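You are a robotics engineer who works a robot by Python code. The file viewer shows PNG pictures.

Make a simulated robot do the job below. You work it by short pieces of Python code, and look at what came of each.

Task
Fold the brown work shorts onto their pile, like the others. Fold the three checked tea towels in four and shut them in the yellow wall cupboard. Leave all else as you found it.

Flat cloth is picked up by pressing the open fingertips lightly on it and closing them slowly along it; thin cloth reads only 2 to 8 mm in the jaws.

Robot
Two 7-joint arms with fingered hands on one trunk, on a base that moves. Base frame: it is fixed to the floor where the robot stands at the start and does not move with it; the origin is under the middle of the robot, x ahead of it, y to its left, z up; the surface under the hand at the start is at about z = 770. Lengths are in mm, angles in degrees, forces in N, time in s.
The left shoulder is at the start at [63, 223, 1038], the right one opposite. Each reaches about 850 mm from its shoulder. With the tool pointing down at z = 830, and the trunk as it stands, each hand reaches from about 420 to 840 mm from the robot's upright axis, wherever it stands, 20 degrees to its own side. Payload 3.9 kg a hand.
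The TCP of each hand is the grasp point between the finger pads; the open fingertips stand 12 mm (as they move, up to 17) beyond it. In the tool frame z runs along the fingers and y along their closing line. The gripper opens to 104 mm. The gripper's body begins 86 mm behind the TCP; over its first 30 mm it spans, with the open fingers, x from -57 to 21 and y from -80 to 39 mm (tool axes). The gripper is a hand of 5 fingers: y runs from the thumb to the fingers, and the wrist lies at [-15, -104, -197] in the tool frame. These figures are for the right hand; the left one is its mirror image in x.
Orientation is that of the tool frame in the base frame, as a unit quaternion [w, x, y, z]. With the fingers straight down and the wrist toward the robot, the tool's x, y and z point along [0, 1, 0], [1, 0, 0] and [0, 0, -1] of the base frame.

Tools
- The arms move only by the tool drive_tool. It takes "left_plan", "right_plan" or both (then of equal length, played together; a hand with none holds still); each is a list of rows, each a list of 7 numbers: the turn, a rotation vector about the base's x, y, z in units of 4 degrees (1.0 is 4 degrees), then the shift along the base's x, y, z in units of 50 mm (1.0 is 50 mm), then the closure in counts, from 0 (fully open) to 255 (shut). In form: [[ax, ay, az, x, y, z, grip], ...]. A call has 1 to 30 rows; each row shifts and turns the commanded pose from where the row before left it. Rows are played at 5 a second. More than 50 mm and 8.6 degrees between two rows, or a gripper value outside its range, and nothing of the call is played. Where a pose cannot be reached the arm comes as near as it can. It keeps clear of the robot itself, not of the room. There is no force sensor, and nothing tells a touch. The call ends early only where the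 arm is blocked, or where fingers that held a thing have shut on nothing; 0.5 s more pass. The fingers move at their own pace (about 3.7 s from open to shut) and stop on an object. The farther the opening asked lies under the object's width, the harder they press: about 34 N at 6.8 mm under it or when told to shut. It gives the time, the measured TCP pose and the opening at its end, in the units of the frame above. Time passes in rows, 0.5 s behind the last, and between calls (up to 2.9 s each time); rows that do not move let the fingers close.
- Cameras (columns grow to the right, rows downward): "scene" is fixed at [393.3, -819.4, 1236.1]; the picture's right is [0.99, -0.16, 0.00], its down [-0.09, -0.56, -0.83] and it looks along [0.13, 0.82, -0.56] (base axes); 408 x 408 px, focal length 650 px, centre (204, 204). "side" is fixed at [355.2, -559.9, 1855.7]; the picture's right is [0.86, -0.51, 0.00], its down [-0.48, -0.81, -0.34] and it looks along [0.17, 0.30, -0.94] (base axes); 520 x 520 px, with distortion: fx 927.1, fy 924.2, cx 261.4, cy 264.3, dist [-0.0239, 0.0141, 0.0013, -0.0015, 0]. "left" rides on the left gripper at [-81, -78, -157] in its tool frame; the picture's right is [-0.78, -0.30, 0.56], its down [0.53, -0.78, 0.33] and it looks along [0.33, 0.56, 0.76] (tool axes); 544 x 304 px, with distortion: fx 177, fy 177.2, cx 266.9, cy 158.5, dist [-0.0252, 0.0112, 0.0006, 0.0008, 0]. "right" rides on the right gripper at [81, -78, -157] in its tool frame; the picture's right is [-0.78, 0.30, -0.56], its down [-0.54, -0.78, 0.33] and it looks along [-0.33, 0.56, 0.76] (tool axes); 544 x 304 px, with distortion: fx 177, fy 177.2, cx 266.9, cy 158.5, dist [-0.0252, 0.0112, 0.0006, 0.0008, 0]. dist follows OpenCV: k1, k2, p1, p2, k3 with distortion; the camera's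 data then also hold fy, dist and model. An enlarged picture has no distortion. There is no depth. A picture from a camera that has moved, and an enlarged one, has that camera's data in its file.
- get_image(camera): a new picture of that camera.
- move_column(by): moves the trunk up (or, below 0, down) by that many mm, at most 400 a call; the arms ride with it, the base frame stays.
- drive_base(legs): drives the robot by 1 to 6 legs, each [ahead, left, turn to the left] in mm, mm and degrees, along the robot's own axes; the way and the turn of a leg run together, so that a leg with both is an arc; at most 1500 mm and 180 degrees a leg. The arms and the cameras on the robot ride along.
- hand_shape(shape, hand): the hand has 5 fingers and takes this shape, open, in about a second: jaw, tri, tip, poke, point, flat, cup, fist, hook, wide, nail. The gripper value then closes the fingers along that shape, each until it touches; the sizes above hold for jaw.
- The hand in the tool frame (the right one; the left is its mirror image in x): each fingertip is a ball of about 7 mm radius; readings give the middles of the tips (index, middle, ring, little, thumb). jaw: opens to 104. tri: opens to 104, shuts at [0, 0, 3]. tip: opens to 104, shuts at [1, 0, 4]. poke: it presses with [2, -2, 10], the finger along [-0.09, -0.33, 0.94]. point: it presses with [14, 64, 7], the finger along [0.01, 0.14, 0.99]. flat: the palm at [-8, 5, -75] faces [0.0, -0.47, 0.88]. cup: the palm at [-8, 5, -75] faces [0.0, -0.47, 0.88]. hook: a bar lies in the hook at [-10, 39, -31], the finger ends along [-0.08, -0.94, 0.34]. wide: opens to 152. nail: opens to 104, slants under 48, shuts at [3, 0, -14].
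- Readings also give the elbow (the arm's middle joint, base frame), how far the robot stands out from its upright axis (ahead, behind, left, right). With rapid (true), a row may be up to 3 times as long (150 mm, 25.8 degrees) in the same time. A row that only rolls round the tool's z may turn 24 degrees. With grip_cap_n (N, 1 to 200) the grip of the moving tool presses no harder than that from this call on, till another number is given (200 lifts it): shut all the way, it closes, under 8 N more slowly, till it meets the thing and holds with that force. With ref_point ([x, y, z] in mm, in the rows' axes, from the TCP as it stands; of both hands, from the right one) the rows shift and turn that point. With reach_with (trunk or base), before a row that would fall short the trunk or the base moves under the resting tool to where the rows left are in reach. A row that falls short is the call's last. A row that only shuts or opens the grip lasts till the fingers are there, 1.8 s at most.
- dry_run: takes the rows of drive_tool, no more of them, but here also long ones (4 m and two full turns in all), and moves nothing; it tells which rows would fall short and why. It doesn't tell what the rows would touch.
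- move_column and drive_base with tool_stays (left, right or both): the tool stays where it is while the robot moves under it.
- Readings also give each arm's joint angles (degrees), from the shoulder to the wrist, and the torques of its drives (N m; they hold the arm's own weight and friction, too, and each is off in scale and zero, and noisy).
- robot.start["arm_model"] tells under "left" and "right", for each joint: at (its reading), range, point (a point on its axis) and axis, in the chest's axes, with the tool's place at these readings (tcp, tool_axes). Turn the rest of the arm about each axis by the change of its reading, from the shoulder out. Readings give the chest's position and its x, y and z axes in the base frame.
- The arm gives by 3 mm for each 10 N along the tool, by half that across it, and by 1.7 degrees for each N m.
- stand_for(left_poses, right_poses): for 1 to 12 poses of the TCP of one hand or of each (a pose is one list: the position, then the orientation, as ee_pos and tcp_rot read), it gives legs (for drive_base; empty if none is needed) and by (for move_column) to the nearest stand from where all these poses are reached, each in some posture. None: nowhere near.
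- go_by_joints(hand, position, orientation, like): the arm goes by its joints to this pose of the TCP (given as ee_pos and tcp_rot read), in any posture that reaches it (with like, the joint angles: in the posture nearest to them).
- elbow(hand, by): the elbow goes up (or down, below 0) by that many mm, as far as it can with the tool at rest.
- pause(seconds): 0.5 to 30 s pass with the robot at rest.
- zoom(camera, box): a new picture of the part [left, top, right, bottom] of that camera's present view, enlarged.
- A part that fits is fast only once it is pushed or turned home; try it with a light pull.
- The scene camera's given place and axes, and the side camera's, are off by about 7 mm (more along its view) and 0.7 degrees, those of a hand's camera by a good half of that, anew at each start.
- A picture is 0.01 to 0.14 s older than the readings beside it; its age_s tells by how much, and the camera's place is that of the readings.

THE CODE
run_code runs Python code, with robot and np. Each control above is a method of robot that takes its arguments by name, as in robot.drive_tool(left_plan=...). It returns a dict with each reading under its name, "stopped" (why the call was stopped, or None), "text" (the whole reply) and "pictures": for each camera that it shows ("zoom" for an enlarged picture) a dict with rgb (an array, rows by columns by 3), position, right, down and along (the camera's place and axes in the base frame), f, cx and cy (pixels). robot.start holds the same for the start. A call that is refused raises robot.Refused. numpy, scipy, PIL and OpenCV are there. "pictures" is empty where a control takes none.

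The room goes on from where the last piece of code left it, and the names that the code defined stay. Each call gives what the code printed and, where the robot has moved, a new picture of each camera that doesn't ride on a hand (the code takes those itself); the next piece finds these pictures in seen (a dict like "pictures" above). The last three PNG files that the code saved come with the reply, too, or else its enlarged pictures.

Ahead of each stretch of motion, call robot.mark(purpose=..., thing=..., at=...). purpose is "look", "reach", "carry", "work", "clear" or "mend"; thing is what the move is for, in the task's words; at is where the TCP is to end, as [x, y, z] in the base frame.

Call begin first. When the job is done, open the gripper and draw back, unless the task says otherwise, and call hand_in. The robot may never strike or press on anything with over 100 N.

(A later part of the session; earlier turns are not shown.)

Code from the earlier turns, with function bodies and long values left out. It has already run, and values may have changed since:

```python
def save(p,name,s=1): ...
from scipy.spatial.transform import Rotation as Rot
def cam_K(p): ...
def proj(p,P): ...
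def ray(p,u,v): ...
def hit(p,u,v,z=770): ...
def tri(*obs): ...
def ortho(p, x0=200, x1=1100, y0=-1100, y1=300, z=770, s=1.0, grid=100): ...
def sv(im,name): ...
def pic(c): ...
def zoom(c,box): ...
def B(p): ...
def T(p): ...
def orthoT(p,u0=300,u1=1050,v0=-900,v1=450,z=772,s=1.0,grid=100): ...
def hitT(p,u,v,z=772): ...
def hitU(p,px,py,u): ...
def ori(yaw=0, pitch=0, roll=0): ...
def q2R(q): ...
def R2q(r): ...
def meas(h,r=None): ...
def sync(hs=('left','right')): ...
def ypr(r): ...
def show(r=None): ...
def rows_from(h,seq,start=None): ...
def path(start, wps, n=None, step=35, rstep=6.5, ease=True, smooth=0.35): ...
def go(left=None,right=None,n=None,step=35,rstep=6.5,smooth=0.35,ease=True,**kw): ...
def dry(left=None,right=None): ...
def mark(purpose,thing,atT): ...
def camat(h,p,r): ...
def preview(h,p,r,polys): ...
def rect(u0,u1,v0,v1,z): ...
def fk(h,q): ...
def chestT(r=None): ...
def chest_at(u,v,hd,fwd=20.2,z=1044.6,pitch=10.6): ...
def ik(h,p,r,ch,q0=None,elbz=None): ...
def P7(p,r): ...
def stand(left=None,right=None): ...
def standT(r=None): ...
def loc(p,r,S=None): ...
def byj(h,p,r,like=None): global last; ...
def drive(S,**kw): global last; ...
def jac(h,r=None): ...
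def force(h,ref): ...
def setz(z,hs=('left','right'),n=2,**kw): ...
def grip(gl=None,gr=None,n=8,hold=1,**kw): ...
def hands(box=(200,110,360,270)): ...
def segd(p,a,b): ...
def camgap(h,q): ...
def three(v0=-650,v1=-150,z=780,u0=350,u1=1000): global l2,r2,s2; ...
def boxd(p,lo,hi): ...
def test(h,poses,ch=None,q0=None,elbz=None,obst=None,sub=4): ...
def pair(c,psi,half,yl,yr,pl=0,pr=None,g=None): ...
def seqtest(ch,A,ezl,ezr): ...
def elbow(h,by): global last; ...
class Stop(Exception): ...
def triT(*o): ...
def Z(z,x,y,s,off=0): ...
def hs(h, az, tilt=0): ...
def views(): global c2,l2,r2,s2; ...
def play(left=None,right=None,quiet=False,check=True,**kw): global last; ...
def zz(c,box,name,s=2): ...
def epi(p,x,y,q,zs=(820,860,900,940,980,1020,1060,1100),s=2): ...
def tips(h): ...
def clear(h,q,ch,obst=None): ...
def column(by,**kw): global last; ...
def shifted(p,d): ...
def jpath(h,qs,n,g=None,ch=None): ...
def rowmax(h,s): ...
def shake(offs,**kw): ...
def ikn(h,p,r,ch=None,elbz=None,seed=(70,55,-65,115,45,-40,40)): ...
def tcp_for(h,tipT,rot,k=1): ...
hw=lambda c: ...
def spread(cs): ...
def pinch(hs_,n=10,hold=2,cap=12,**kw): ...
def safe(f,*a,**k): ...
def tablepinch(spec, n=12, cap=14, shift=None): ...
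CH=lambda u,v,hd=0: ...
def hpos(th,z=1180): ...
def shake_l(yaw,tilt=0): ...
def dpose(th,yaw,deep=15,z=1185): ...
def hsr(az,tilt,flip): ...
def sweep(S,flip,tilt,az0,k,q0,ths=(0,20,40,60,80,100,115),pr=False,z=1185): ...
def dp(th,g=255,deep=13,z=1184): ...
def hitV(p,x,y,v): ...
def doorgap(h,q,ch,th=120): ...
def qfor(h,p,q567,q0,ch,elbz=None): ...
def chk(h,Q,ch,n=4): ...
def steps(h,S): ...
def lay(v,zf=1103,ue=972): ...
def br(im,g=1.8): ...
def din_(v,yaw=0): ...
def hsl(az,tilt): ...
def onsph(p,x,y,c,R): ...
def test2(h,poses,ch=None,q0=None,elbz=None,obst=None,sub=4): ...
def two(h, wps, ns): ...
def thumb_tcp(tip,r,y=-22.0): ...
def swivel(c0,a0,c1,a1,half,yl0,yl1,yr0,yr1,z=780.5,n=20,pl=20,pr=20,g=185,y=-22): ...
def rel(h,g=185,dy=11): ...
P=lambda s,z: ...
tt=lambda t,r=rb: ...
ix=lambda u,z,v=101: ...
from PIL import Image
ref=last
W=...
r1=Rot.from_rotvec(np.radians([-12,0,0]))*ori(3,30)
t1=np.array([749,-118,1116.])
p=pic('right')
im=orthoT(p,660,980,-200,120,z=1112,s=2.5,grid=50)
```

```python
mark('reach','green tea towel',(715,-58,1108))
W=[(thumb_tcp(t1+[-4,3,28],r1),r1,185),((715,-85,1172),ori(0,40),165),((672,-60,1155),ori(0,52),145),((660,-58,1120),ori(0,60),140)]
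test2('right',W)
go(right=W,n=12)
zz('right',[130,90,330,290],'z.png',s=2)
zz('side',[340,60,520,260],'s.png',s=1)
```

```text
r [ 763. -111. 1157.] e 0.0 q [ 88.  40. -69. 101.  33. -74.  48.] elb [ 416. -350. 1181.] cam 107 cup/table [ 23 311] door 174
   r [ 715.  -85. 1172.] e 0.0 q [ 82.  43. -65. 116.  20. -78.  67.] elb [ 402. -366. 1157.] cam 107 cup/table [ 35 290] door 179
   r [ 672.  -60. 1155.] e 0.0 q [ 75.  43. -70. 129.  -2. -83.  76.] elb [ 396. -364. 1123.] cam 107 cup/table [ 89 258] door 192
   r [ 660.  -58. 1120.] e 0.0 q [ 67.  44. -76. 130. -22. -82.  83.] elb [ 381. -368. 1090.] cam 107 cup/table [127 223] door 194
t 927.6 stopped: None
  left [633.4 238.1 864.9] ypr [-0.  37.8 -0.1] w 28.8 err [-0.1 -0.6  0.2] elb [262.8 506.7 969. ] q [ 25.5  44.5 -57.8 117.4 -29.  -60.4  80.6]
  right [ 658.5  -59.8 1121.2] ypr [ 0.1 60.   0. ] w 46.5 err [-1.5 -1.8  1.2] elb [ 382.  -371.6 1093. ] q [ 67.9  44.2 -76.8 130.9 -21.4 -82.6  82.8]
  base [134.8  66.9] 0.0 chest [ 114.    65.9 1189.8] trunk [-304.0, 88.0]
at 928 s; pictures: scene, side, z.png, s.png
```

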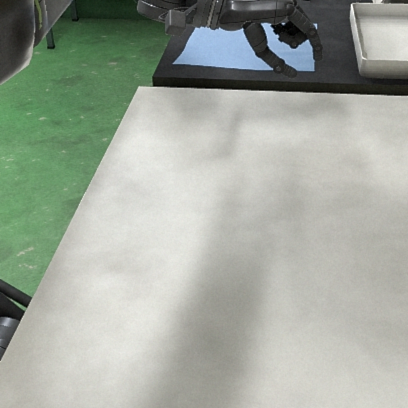

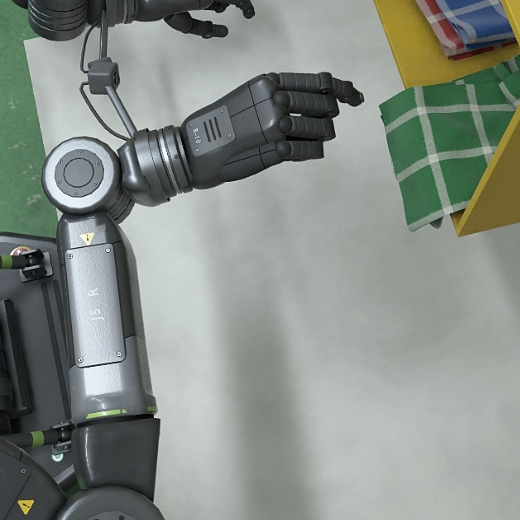

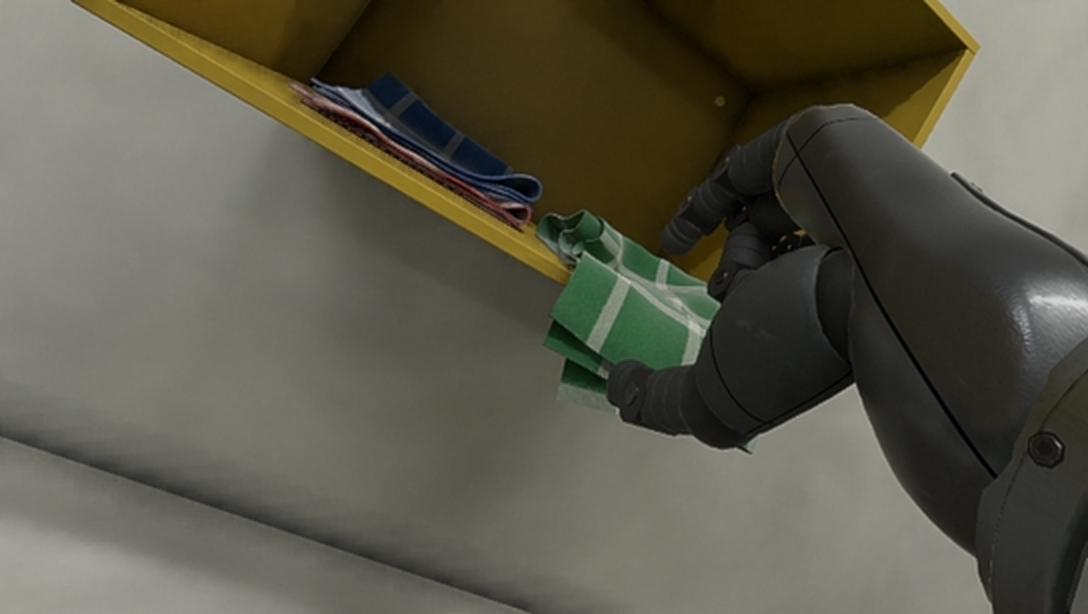

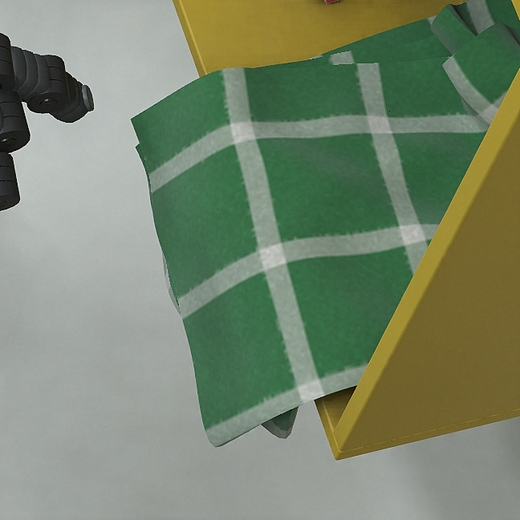

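```python
pr=zoom('right',[205,140,295,230])
ps=zoom('side',[365,75,455,165])
sv(br(pr['rgb'],1.3),'z.png'); sv(br(ps['rgb'],1.3),'s.png')
print(pr['rgb'].shape, ps['rgb'].shape)
import PIL
a=Image.open('z.png'); print(a.size)
a.resize((a.size[0]*2,a.size[1]*2),Image.LANCZOS).save('z.png')
a=Image.open('s.png'); a.resize((a.size[0]*2,a.size[1]*2),Image.LANCZOS).save('s.png')
print(tips('right'))
```

```text
(307, 544, 3) (520, 520, 3)
(544, 307)
[[ 676.6  -58.9 1145.4]
 [ 615.6  -68.4 1141. ]
 [ 605.9  -85.3 1143.3]
 [ 600.3  -96.4 1145.6]
 [ 645.1  -59.8 1092.7]]
at 928 s; pictures: z.png, s.png
```

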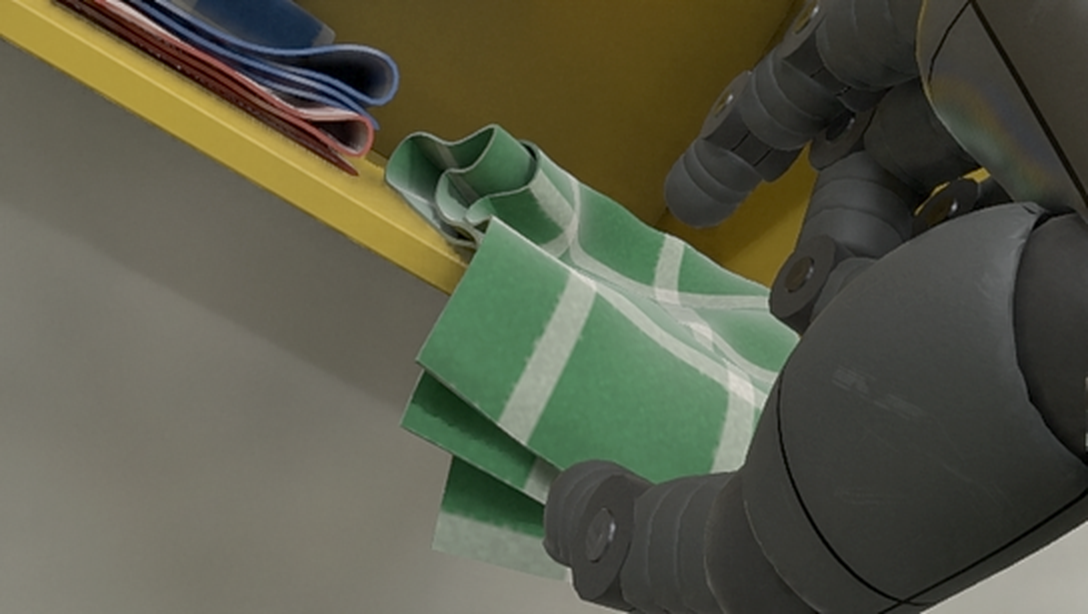

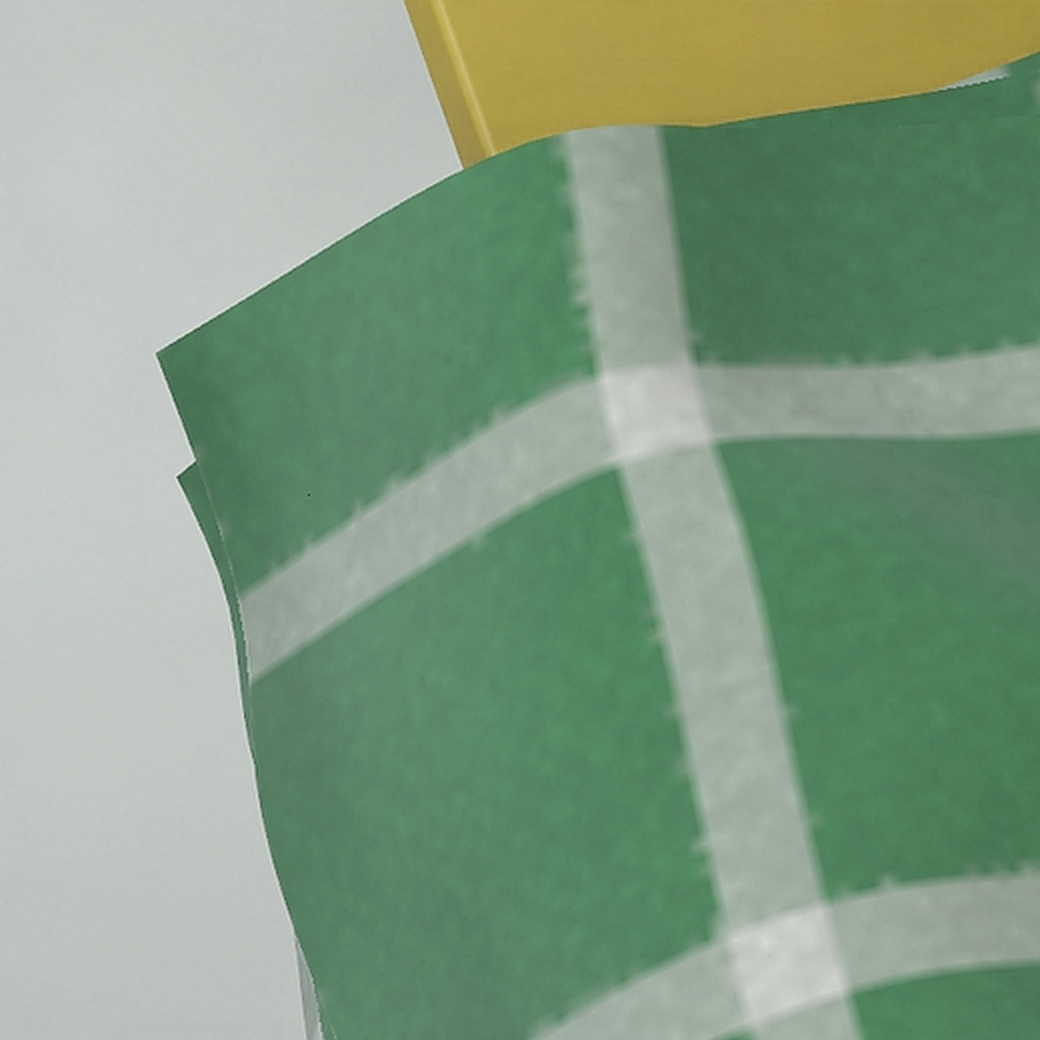

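```python
print('L1 corner',triT((pr,417/2,360/2),(ps,157/2,354/2)))
print('L2 corner',triT((pr,402/2,424/2),(ps,177/2,476/2)))
print('L1 stripe end',triT((pr,513/2,433/2),(ps,245/2,640/2)))
print('L1 cross',triT((pr,585/2,278/2),(ps,655/2,410/2)))
for vv in [-50,-55,-60,-65]: print('lower corner if v',vv,hitV(pr,433/2,547/2,vv))
```

```text
L1 corner (array([ 712.1,  -42.8, 1093. ]), [0.6, 0.6])
L2 corner (array([ 713.8,  -47.8, 1080.7]), [0.6, 0.6])
L1 stripe end (array([ 712.3,  -67.9, 1089.6]), [0.4, 0.4])
L1 cross (array([ 740. ,  -72.9, 1122.1]), [1.0, 1.0])
lower corner if v -50 [ 668.3  -50.  1076.1]
lower corner if v -55 [ 681.4  -55.  1072.1]
lower corner if v -60 [ 694.4  -60.  1068.1]
lower corner if v -65 [ 707.4  -65.  1064.1]
at 928 s; pictures: none, as the robot has not moved
```

```python
r60=ori(0,60)
mark('reach','green tea towel',(740,-58,1103))
W=[((695,-57.5,1103),r60,120),((740,-57.5,1102),r60,120)]
test2('right',W)
go(right=W,n=9)
print(tips('right')[[0,4]])
zz('right',[195,120,305,230],'z.png',s=2)
```

```text
r [ 695.  -58. 1103.] e 0.0 q [ 67.  42. -78. 122. -23. -77.  86.] elb [ 386. -362. 1088.] cam 107 cup/table [ 89 224] door 183
   r [ 740.  -58. 1102.] e 0.0 q [ 69.  40. -77. 113. -23. -70.  88.] elb [ 398. -350. 1092.] cam 107 cup/table [ 46 226] door 161
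t 930.0 stopped: None
  left [633.6 238.1 864.6] ypr [-0.  37.8 -0.1] w 28.8 err [ 0.  -0.5 -0.1] elb [262.8 506.7 969. ] q [ 25.5  44.5 -57.8 117.4 -29.  -60.4  80.7]
  right [ 738.8  -58.7 1102.4] ypr [ 0.1 60.   0. ] w 53.2 err [-1.2 -1.2  0.4] elb [ 398.6 -353.3 1093.1] q [ 69.3  40.1 -77.6 113.6 -22.2 -70.5  87.7]
  base [134.8  66.9] 0.0 chest [ 114.3   66.  1189.9] trunk [-304.0, 88.0]
[[ 758.3  -58.5 1130.5]
 [ 723.7  -60.  1070.7]]
at 930 s; pictures: scene, side, z.png
```

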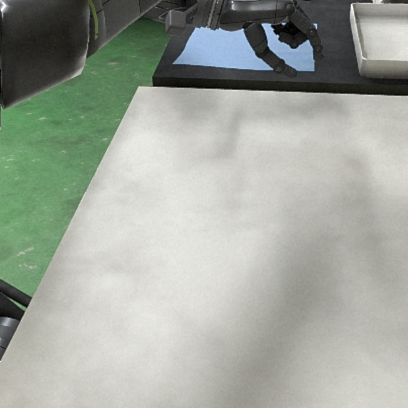

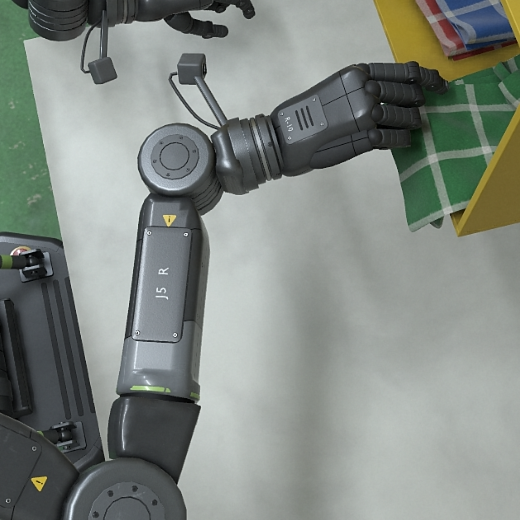

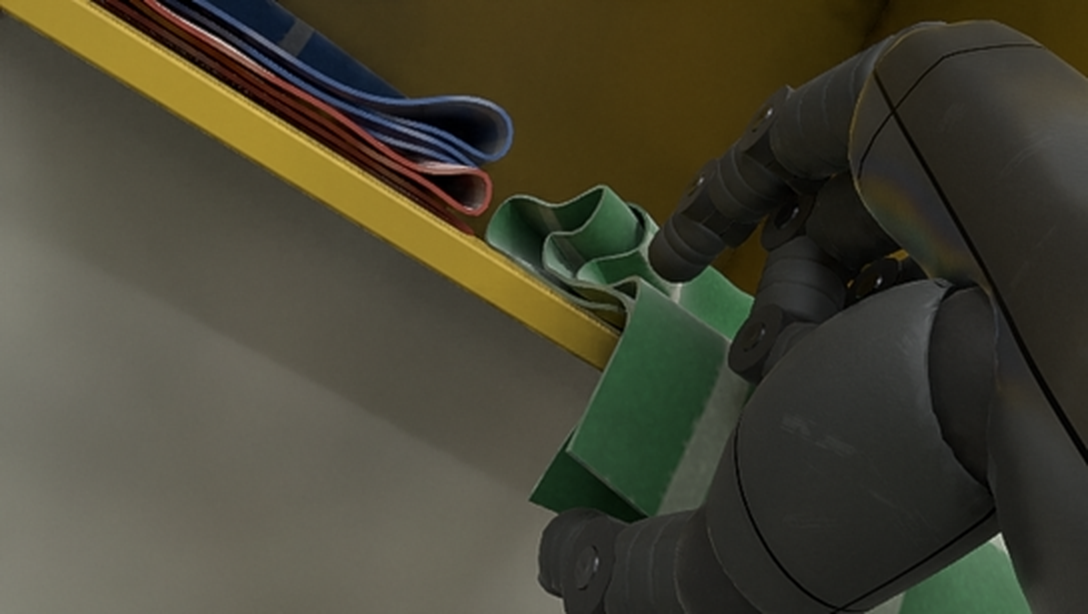

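```python
pr=zoom('right',[215,160,285,230])
a=Image.fromarray(np.asarray(br(pr['rgb'],1.5)).astype(np.uint8)); a.resize((a.size[0]*2,a.size[1]*2),Image.LANCZOS).save('z.png')
pz=zoom('right',[195,120,305,230])
print('L2',hitV(pz,530/2,500/2,-48),'L1',hitV(pz,567/2,453/2,-43),'L1 stripe',hitV(pz,655/2,515/2,-63))
```

```text
L2 [ 729.3  -48.  1078.2] L1 [ 714.9  -43.  1090.8] L1 stripe [ 715.1  -63.  1089. ]
at 930 s; pictures: z.png
```

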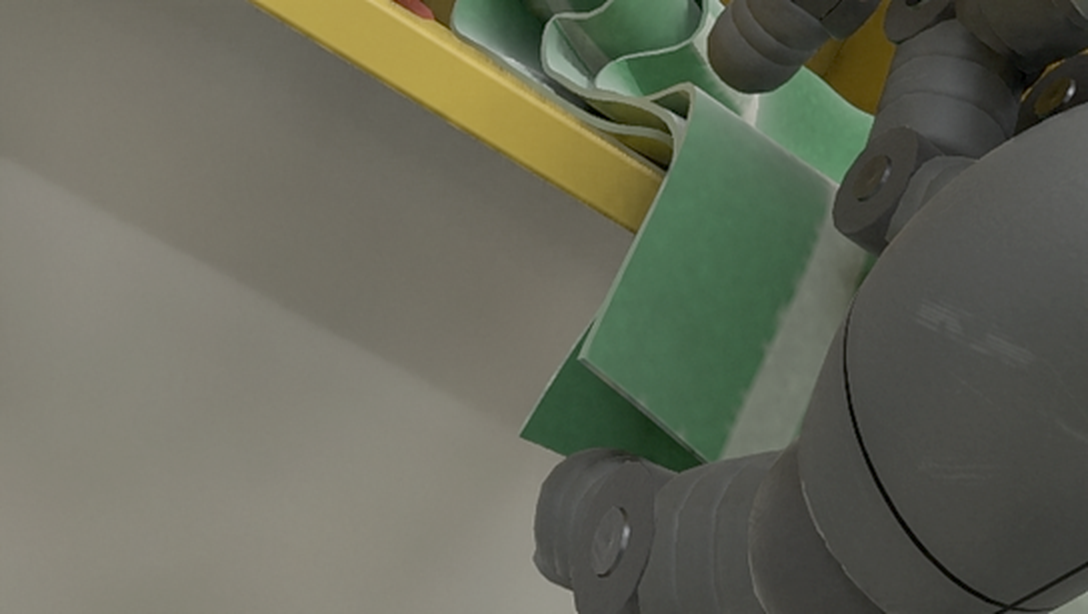

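```python
go(right=[((740,-57.5,1098),r60,112)],n=3)
print(tips('right')[[0,4]])
pz=zoom('right',[205,145,295,235])
a=Image.fromarray(np.asarray(br(pz['rgb'],1.5)).astype(np.uint8)); a.resize((a.size[0]*2,a.size[1]*2),Image.LANCZOS).save('z.png')
```

```text
t 930.7 stopped: None
  left [633.6 238.1 864.6] ypr [-0.  37.8 -0.1] w 28.8 err [ 0.  -0.5 -0.1] elb [262.8 506.7 969. ] q [ 25.5  44.5 -57.8 117.4 -29.  -60.4  80.7]
  right [ 738.5  -58.7 1099.5] ypr [ 0.1 60.   0. ] w 57.0 err [-1.5 -1.2  1.5] elb [ 397.7 -353.6 1092. ] q [ 69.   40.1 -77.7 113.5 -22.7 -70.4  87.9]
  base [134.8  66.9] 0.0 chest [ 114.3   66.  1189.9] trunk [-304.0, 88.0]
[[ 760.5  -58.7 1128.6]
 [ 722.7  -58.5 1066.3]]
at 931 s; pictures: scene, side, z.png
```

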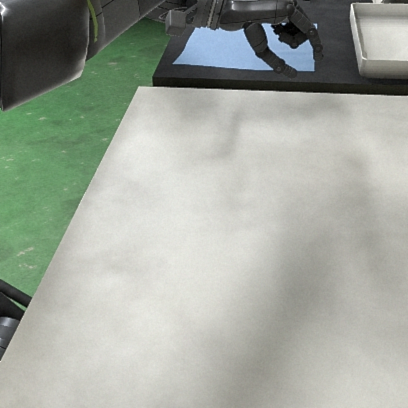

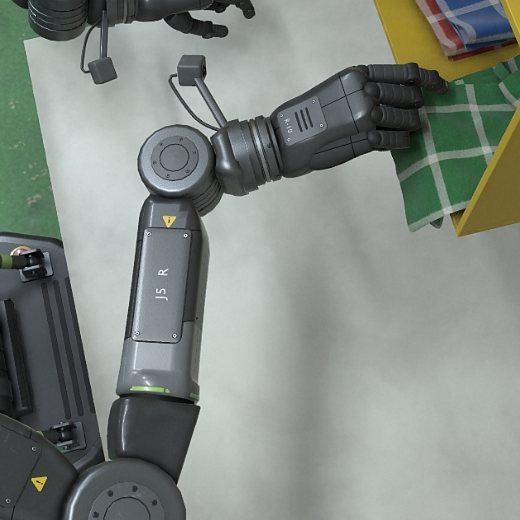

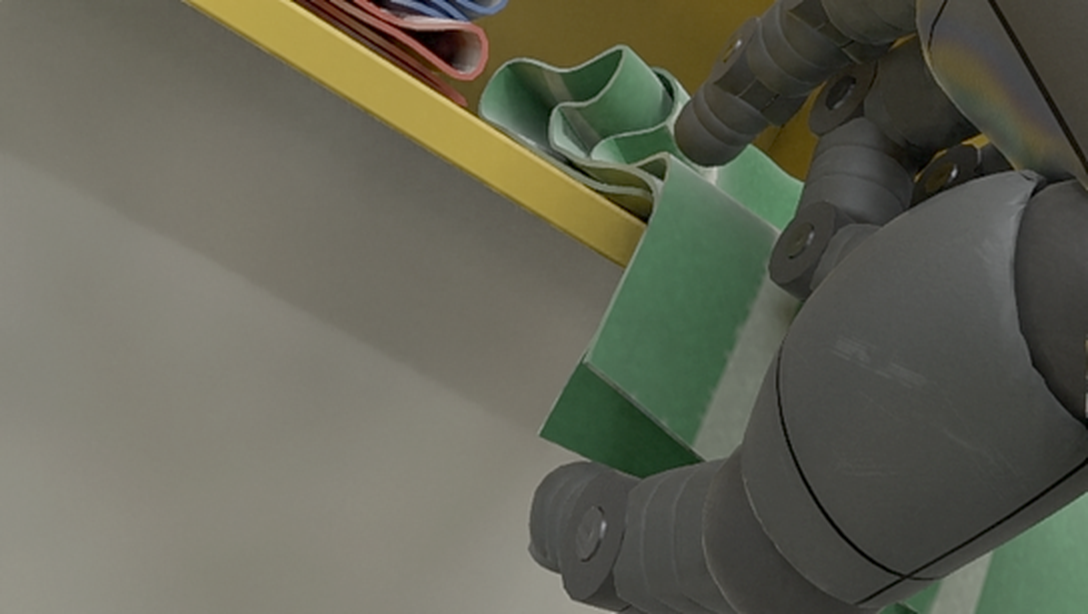

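```python
for vv in (-46,-48,-50): print('L2',hitV(pz,540/2,434/2,vv))
print('L1',hitV(pz,587/2,362/2,-43))
for vv in (-55,-58,-61): print('L2 edge',hitV(pz,620/2,470/2,vv))
# left camera view
pl=pic('left'); sv(pl['rgb'],'l.png')
zz('side',[365,60,475,170],'s.png',s=1)
```

```text
L2 [ 722.1  -46.  1078.5]
L2 [ 726.8  -48.  1077.5]
L2 [ 731.4  -50.  1076.6]
L1 [ 714.6  -43.  1091.3]
L2 edge [ 713.3  -55.  1081.2]
L2 edge [ 719.1  -58.  1080. ]
L2 edge [ 724.9  -61.  1078.8]
at 931 s; pictures: l.png, s.png
```

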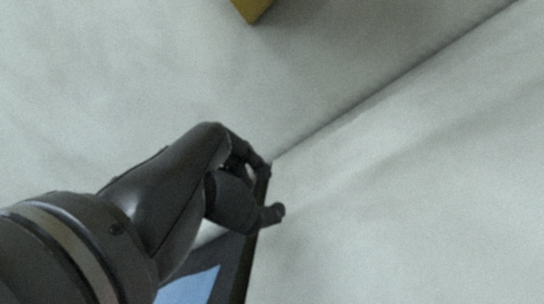

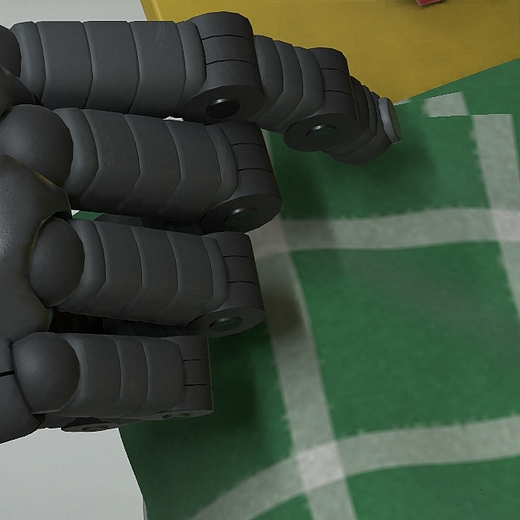

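```python
seq=two('right',[((751,-57,1098),r60,112),((749,-57,1109),r60,120),((737,-57,1113),r60,150)],[4,4,4])
play(right=seq)
print(tips('right')[[0,4]])
pz=zoom('right',[205,145,295,235])
a=Image.fromarray(np.asarray(br(pz['rgb'],1.5)).astype(np.uint8)); a.resize((a.size[0]*2,a.size[1]*2),Image.LANCZOS).save('z.png')
```

```text
t 933.6 stopped: None
  left [633.6 238.1 864.6] ypr [-0.  37.8 -0.1] w 28.8 err [ 0.  -0.5 -0.1] elb [262.8 506.7 967.9] q [ 25.6  44.6 -57.8 117.6 -28.8 -60.5  80.5]
  right [ 735.6  -57.9 1113.9] ypr [ 0.1 60.   0. ] w 43.2 err [-1.4 -0.9  0.9] elb [ 400.1 -355.  1099. ] q [ 70.9  40.3 -77.2 114.8 -20.2 -71.4  86.5]
  base [134.8  66.9] 0.0 chest [ 114.6   66.1 1188.5] trunk [-304.0, 88.0]
[[ 753.4  -58.2 1136.7]
 [ 723.2  -58.2 1085.5]]
at 934 s; pictures: scene, side, z.png
```

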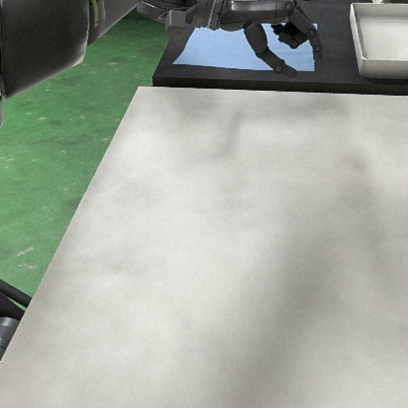

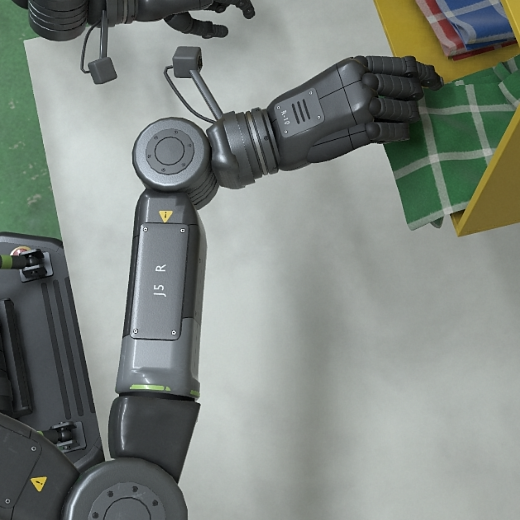

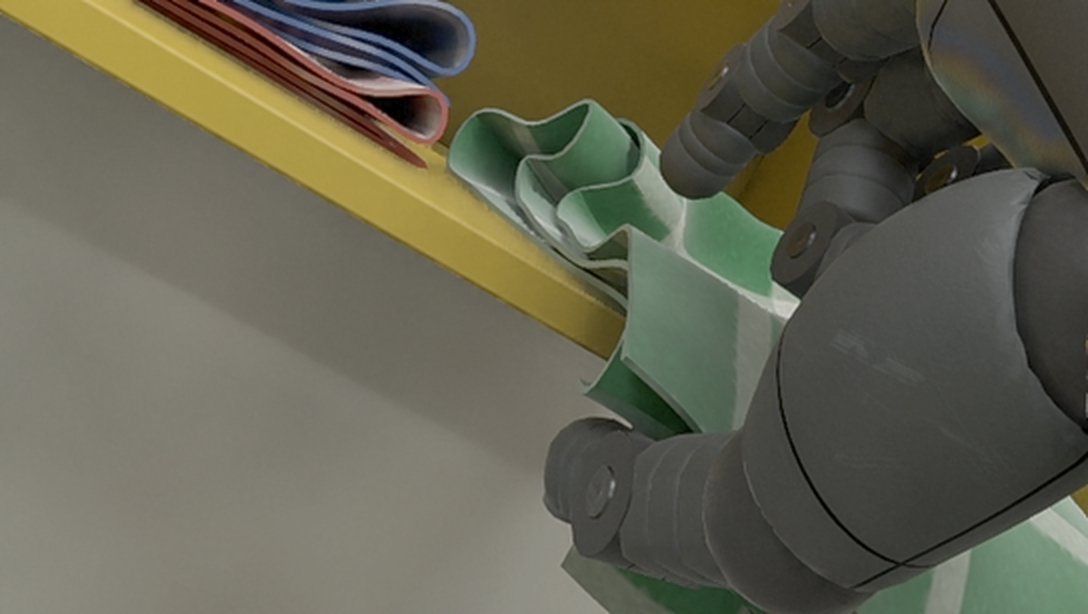

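```python
seq=two('right',[((730,-57,1118),r60,200),((725,-57,1118),r60,255)],[4,4])
seq=seq+[seq[-1]]*3
safe(play,right=seq,grip_cap_n=14)
print(tips('right')[[0,4]])
pz=zoom('right',[205,145,295,235])
a=Image.fromarray(np.asarray(br(pz['rgb'],1.5)).astype(np.uint8)); a.resize((a.size[0]*2,a.size[1]*2),Image.LANCZOS).save('z.png')
```

```text
t 937.4 stopped: None
  left [633.5 238.1 864.7] ypr [-0.  37.8 -0.1] w 28.8 err [-0.1 -0.5  0. ] elb [262.8 506.7 967.9] q [ 25.6  44.6 -57.8 117.6 -28.8 -60.5  80.5]
  right [ 724.3  -58.4 1119.5] ypr [ 0.1 60.   0. ] w 0.0 err [-0.7 -1.4  1.5] elb [ 397.8 -357.7 1100. ] q [ 70.8  41.  -76.7 117.5 -19.6 -73.1  85.4]
  base [134.8  66.9] 0.0 chest [ 114.4   66.  1188.6] trunk [-304.0, 88.0]
[[ 731.2  -57.2 1121.5]
 [ 723.7  -58.7 1109. ]]
at 937 s; pictures: scene, side, z.png
```

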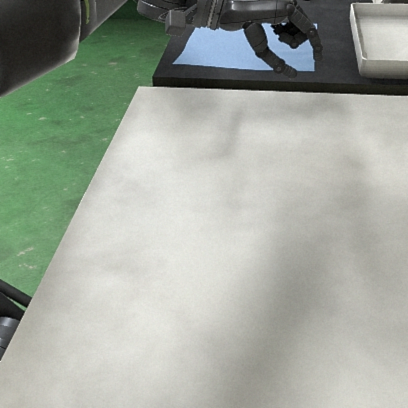

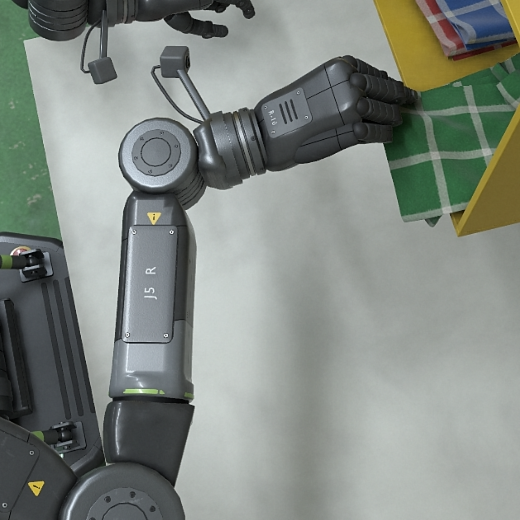

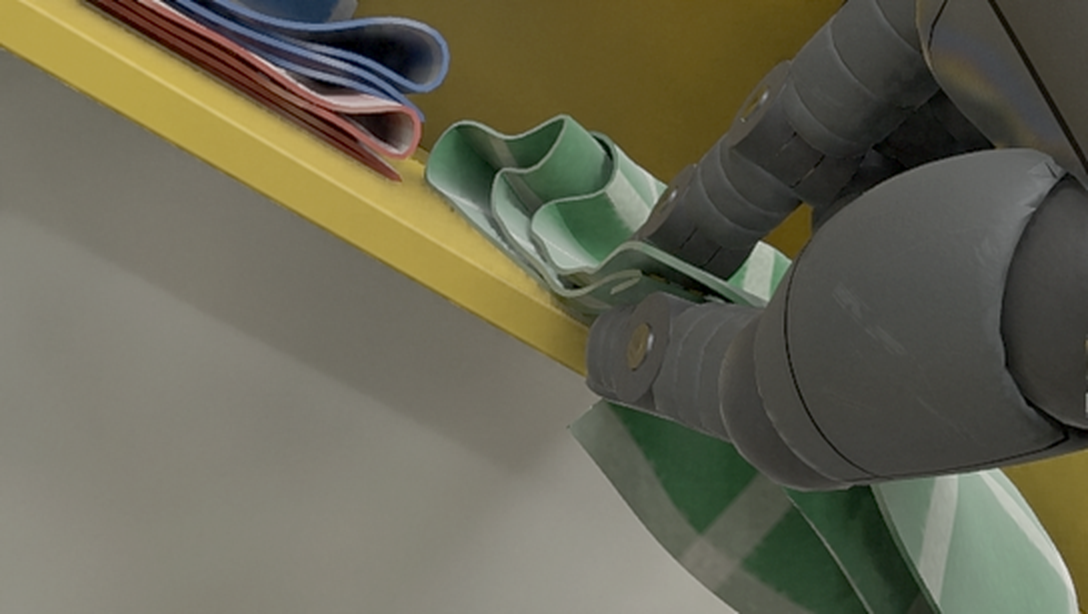

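```python
mark('mend','green tea towel',(708,-64,1155))
W=[((722,-58,1140),ori(2,60),255),((708,-64,1155),ori(8,60),255)]
test2('right',W)
safe(go,right=W,n=7)
pz=zoom('right',[185,125,305,245])
a=Image.fromarray(np.asarray(br(pz['rgb'],1.5)).astype(np.uint8)); a.resize((a.size[0]*2,a.size[1]*2),Image.LANCZOS).save('z.png')
zz('side',[360,30,520,240],'s.png',s=2)
```

```text
r [ 722.  -58. 1140.] e 0.0 q [ 73.  43. -76. 119. -16. -71.  84.] elb [ 395. -363. 1111.] cam 107 cup/table [ 71 242] door 171
   r [ 708.  -64. 1155.] e 0.0 q [ 74.  49. -74. 122. -12. -63.  85.] elb [ 375. -388. 1124.] cam 107 cup/table [ 83 247] door 185
t 939.8 stopped: None
  left [633.5 237.9 864.8] ypr [-0.1 37.8 -0.2] w 28.8 err [-0.1 -0.8  0.1] elb [262.8 506.7 969. ] q [ 25.6  44.5 -57.8 117.5 -28.9 -60.4  80.6]
  right [ 707.3  -64.7 1155.5] ypr [ 8.2 60.  -0. ] w 0.0 err [-0.7 -0.7  0.5] elb [ 375.9 -390.1 1126. ] q [ 74.5  48.6 -74.6 122.5 -12.2 -62.9  84.6]
  base [134.8  66.9] 0.0 chest [ 114.1   65.7 1189.4] trunk [-304.0, 88.0]
at 940 s; pictures: scene, side, z.png, s.png
```

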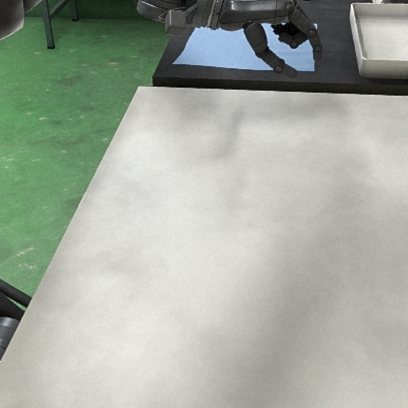

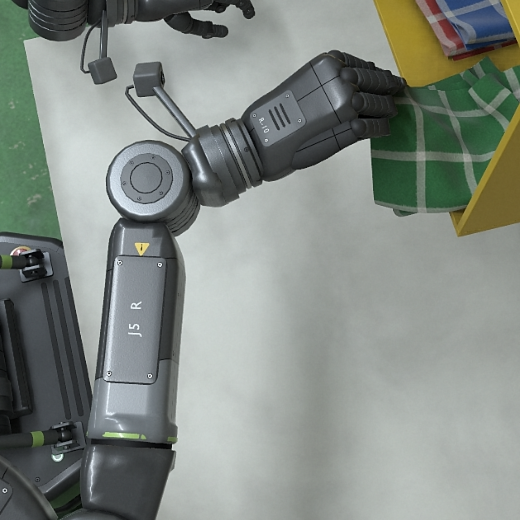

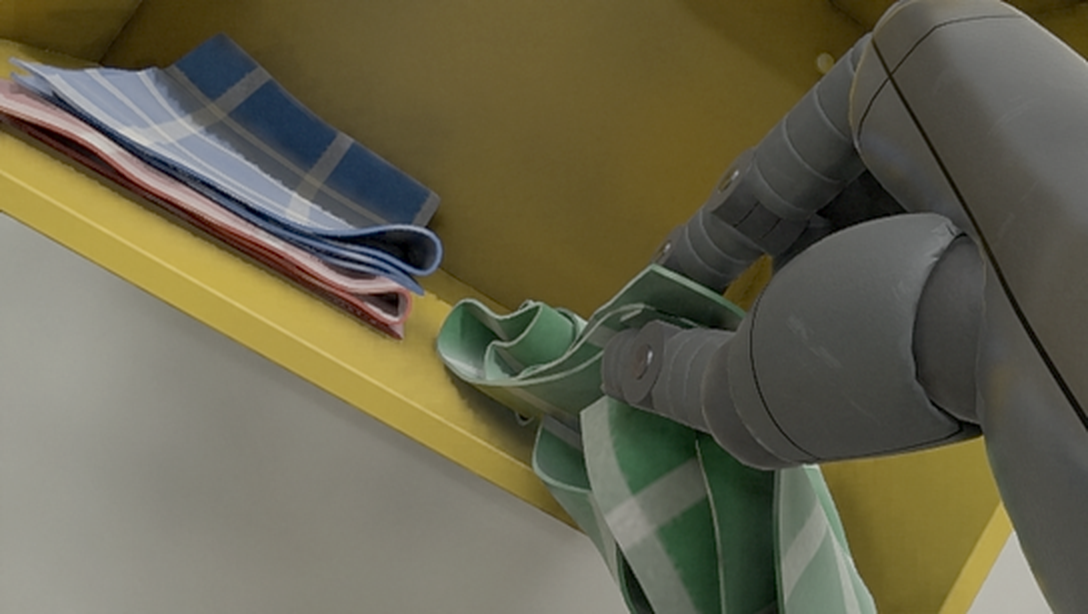

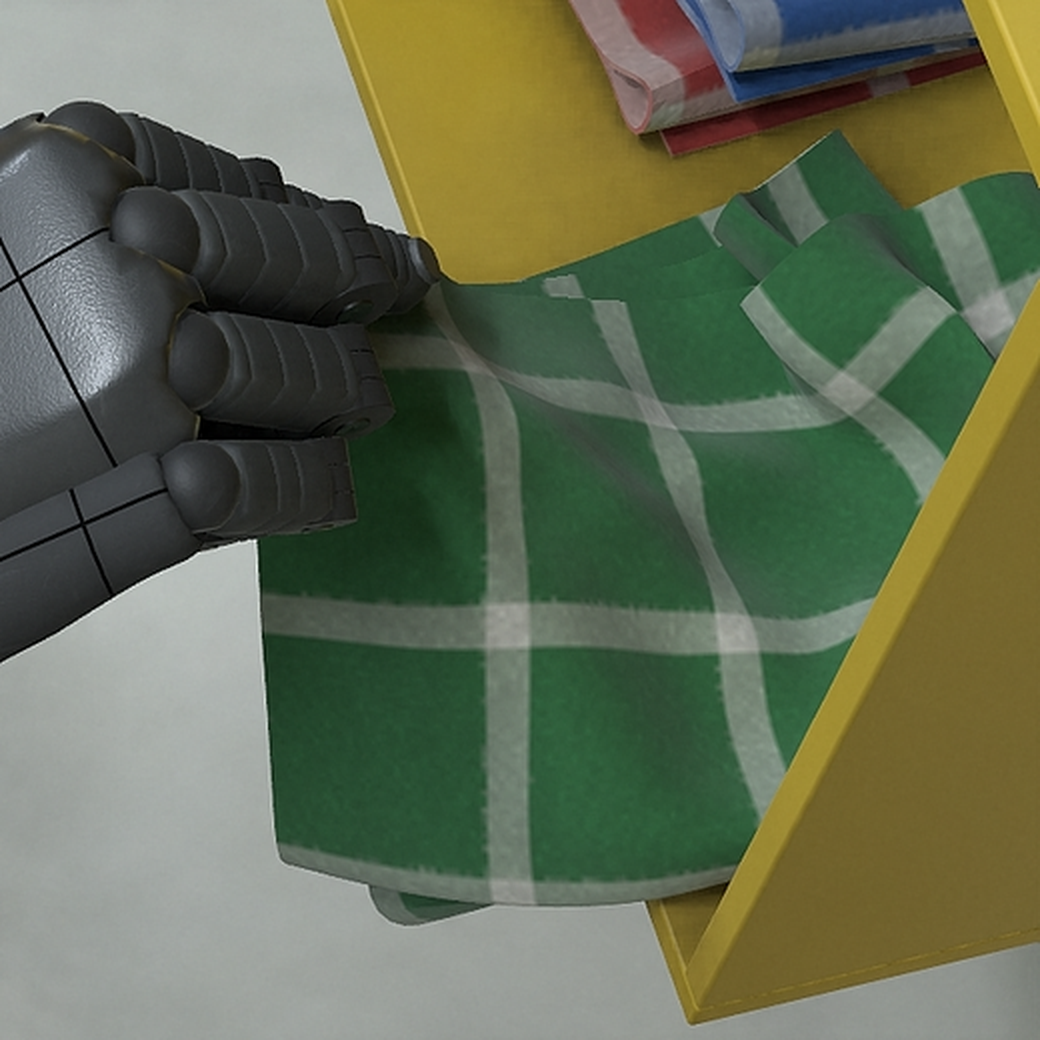

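```python
def zb(c,box,name,g=1.5,s=2):
    p=zoom(c,box); a=Image.fromarray(np.asarray(br(p['rgb'],g)).astype(np.uint8)); a.resize((a.size[0]*s,a.size[1]*s),Image.LANCZOS).save(name); return p
pa=zb('right',[222,165,282,215],'z.png',1.8)
pb=zb('right',[215,185,335,290],'z2.png',1.6)
```

```text
at 940 s; pictures: z.png, z2.png
```

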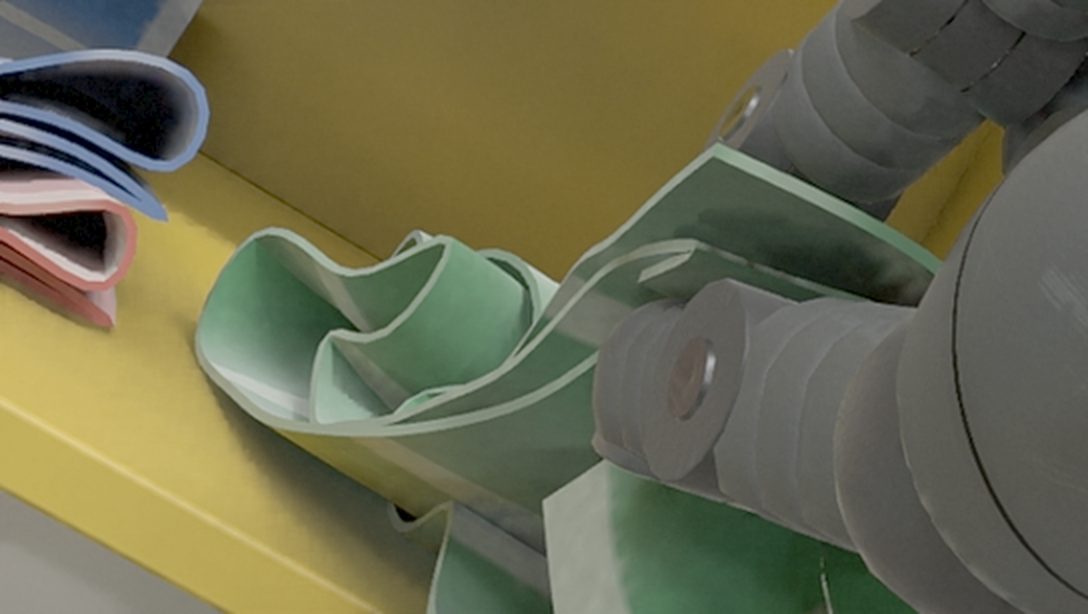

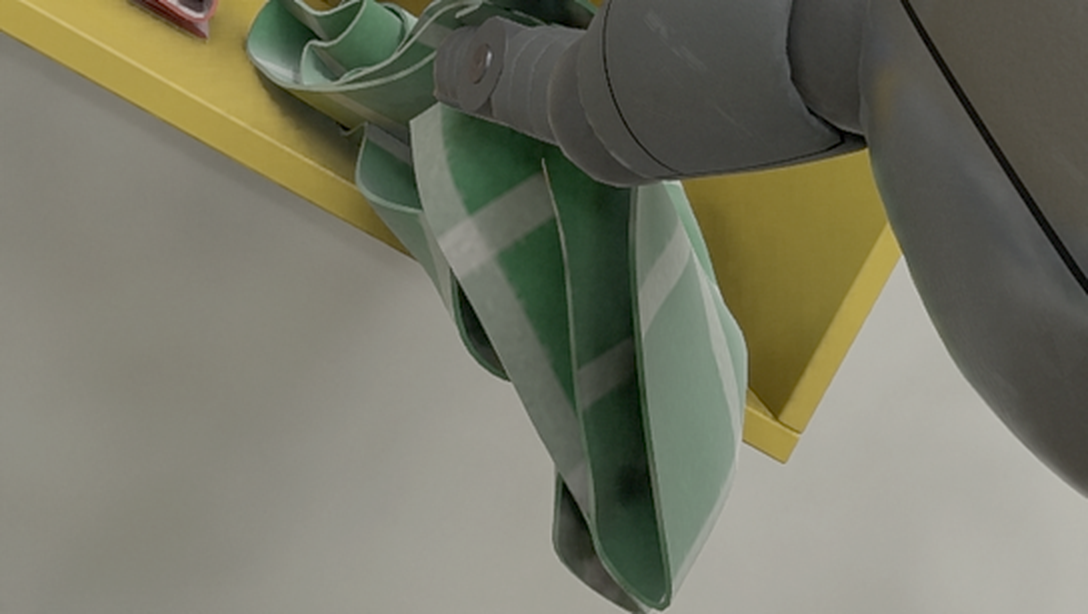

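```python
mark('mend','green tea towel',(727,-55,1123))
safe(go,right=[((719,-59,1134),ori(3,60),255),((728,-55,1124),r60,255)],n=7)
pz=zb('right',[195,135,315,255],'z.png')
zz('side',[360,30,520,240],'s.png',s=1)
```

```text
t 941.6 stopped: None
  left [633.6 238.2 864.7] ypr [-0.  37.8 -0.1] w 28.8 err [ 0.  -0.4  0. ] elb [262.8 506.7 969. ] q [ 25.6  44.5 -57.8 117.5 -28.9 -60.4  80.6]
  right [ 726.9  -55.1 1125. ] ypr [ 0.2 59.9  0.1] w 0.0 err [-1.1 -0.1  1. ] elb [ 400.1 -355.  1100. ] q [ 70.9  40.3 -75.8 116.9 -19.  -72.8  84.6]
  base [134.8  66.9] 0.0 chest [ 114.3   66.1 1189.4] trunk [-304.0, 88.0]
at 942 s; pictures: scene, side, z.png, s.png
```

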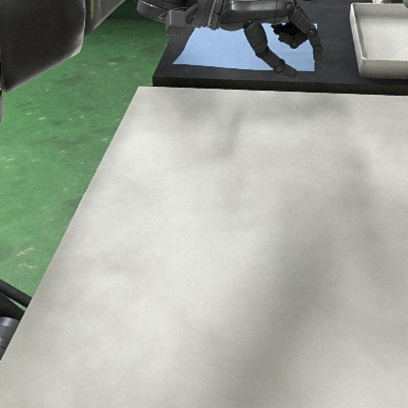

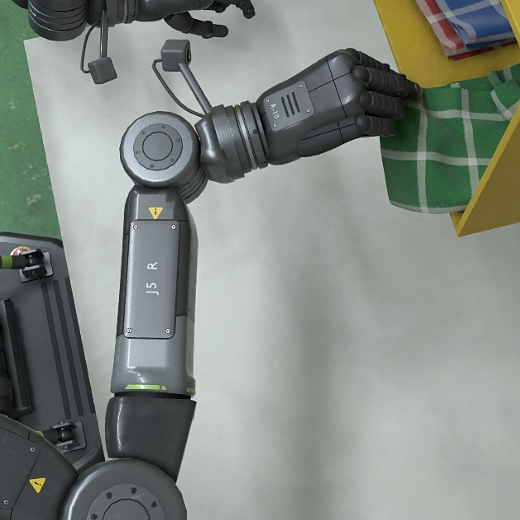

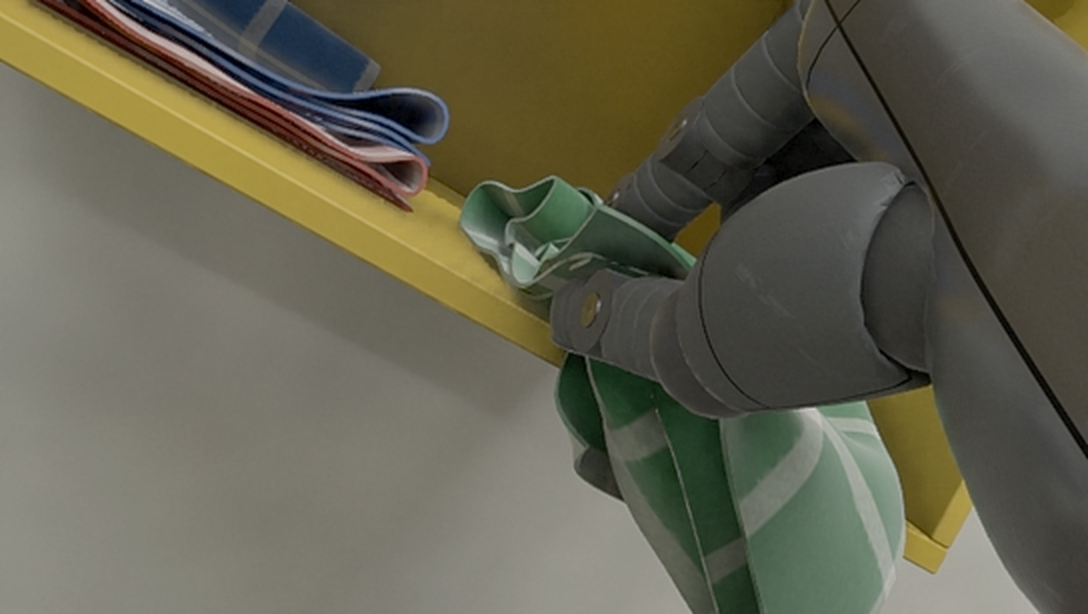

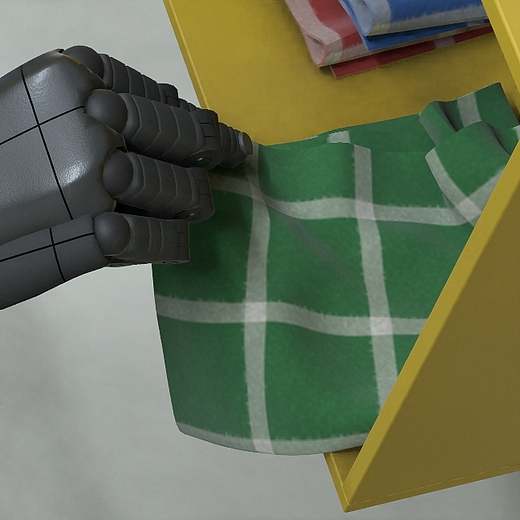

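```python
mark('reach','green tea towel',(665,-103,1085))
seq=two('right',[((727,-55,1127),r60,205),((700,-57,1128),r60,160),((665,-72,1115),r60,130),((660,-102,1090),r60,120)],[4,4,4,5])
test2('right',seq[3::4])
safe(play,right=seq)
pr=zb('right',[195,125,335,275],'z.png')
ps=zb('side',[360,50,520,240],'s.png',g=1.1)
```

```text
r [ 727.  -55. 1126.] e 0.0 q [ 71.  40. -76. 117. -19. -73.  85.] elb [ 400. -353. 1101.] cam 107 cup/table [ 68 242] door 165
   r [ 700.  -58. 1127.] e 0.0 q [ 70.  42. -76. 122. -19. -76.  84.] elb [ 392. -362. 1100.] cam 107 cup/table [ 74 236] door 169
   r [ 665.  -78. 1110.] e 0.0 q [ 66.  48. -77. 130. -23. -79.  86.] elb [ 367. -385. 1094.] cam 107 cup/table [ 98 220] door 190
   r [ 661.  -98. 1093.] e 0.0 q [ 64.  52. -78. 131. -26. -76.  89.] elb [ 346. -402. 1093.] cam 107 cup/table [120 214] door 219
t 945.8 stopped: None
  left [633.3 237.8 864.9] ypr [-0.1 37.8 -0.2] w 28.8 err [-0.3 -0.8  0.2] elb [262.8 506.7 968. ] q [ 25.6  44.6 -57.8 117.6 -28.8 -60.5  80.5]
  right [ 658.  -103.  1090.4] ypr [ 0.2 59.9  0.1] w 53.8 err [-2.  -1.   0.4] elb [ 343.5 -407.7 1093. ] q [ 64.   53.1 -78.4 131.3 -25.9 -75.5  89.3]
  base [134.8  66.9] 0.0 chest [ 114.    65.5 1188.5] trunk [-304.0, 88.0]
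at 946 s; pictures: scene, side, z.png, s.png
```

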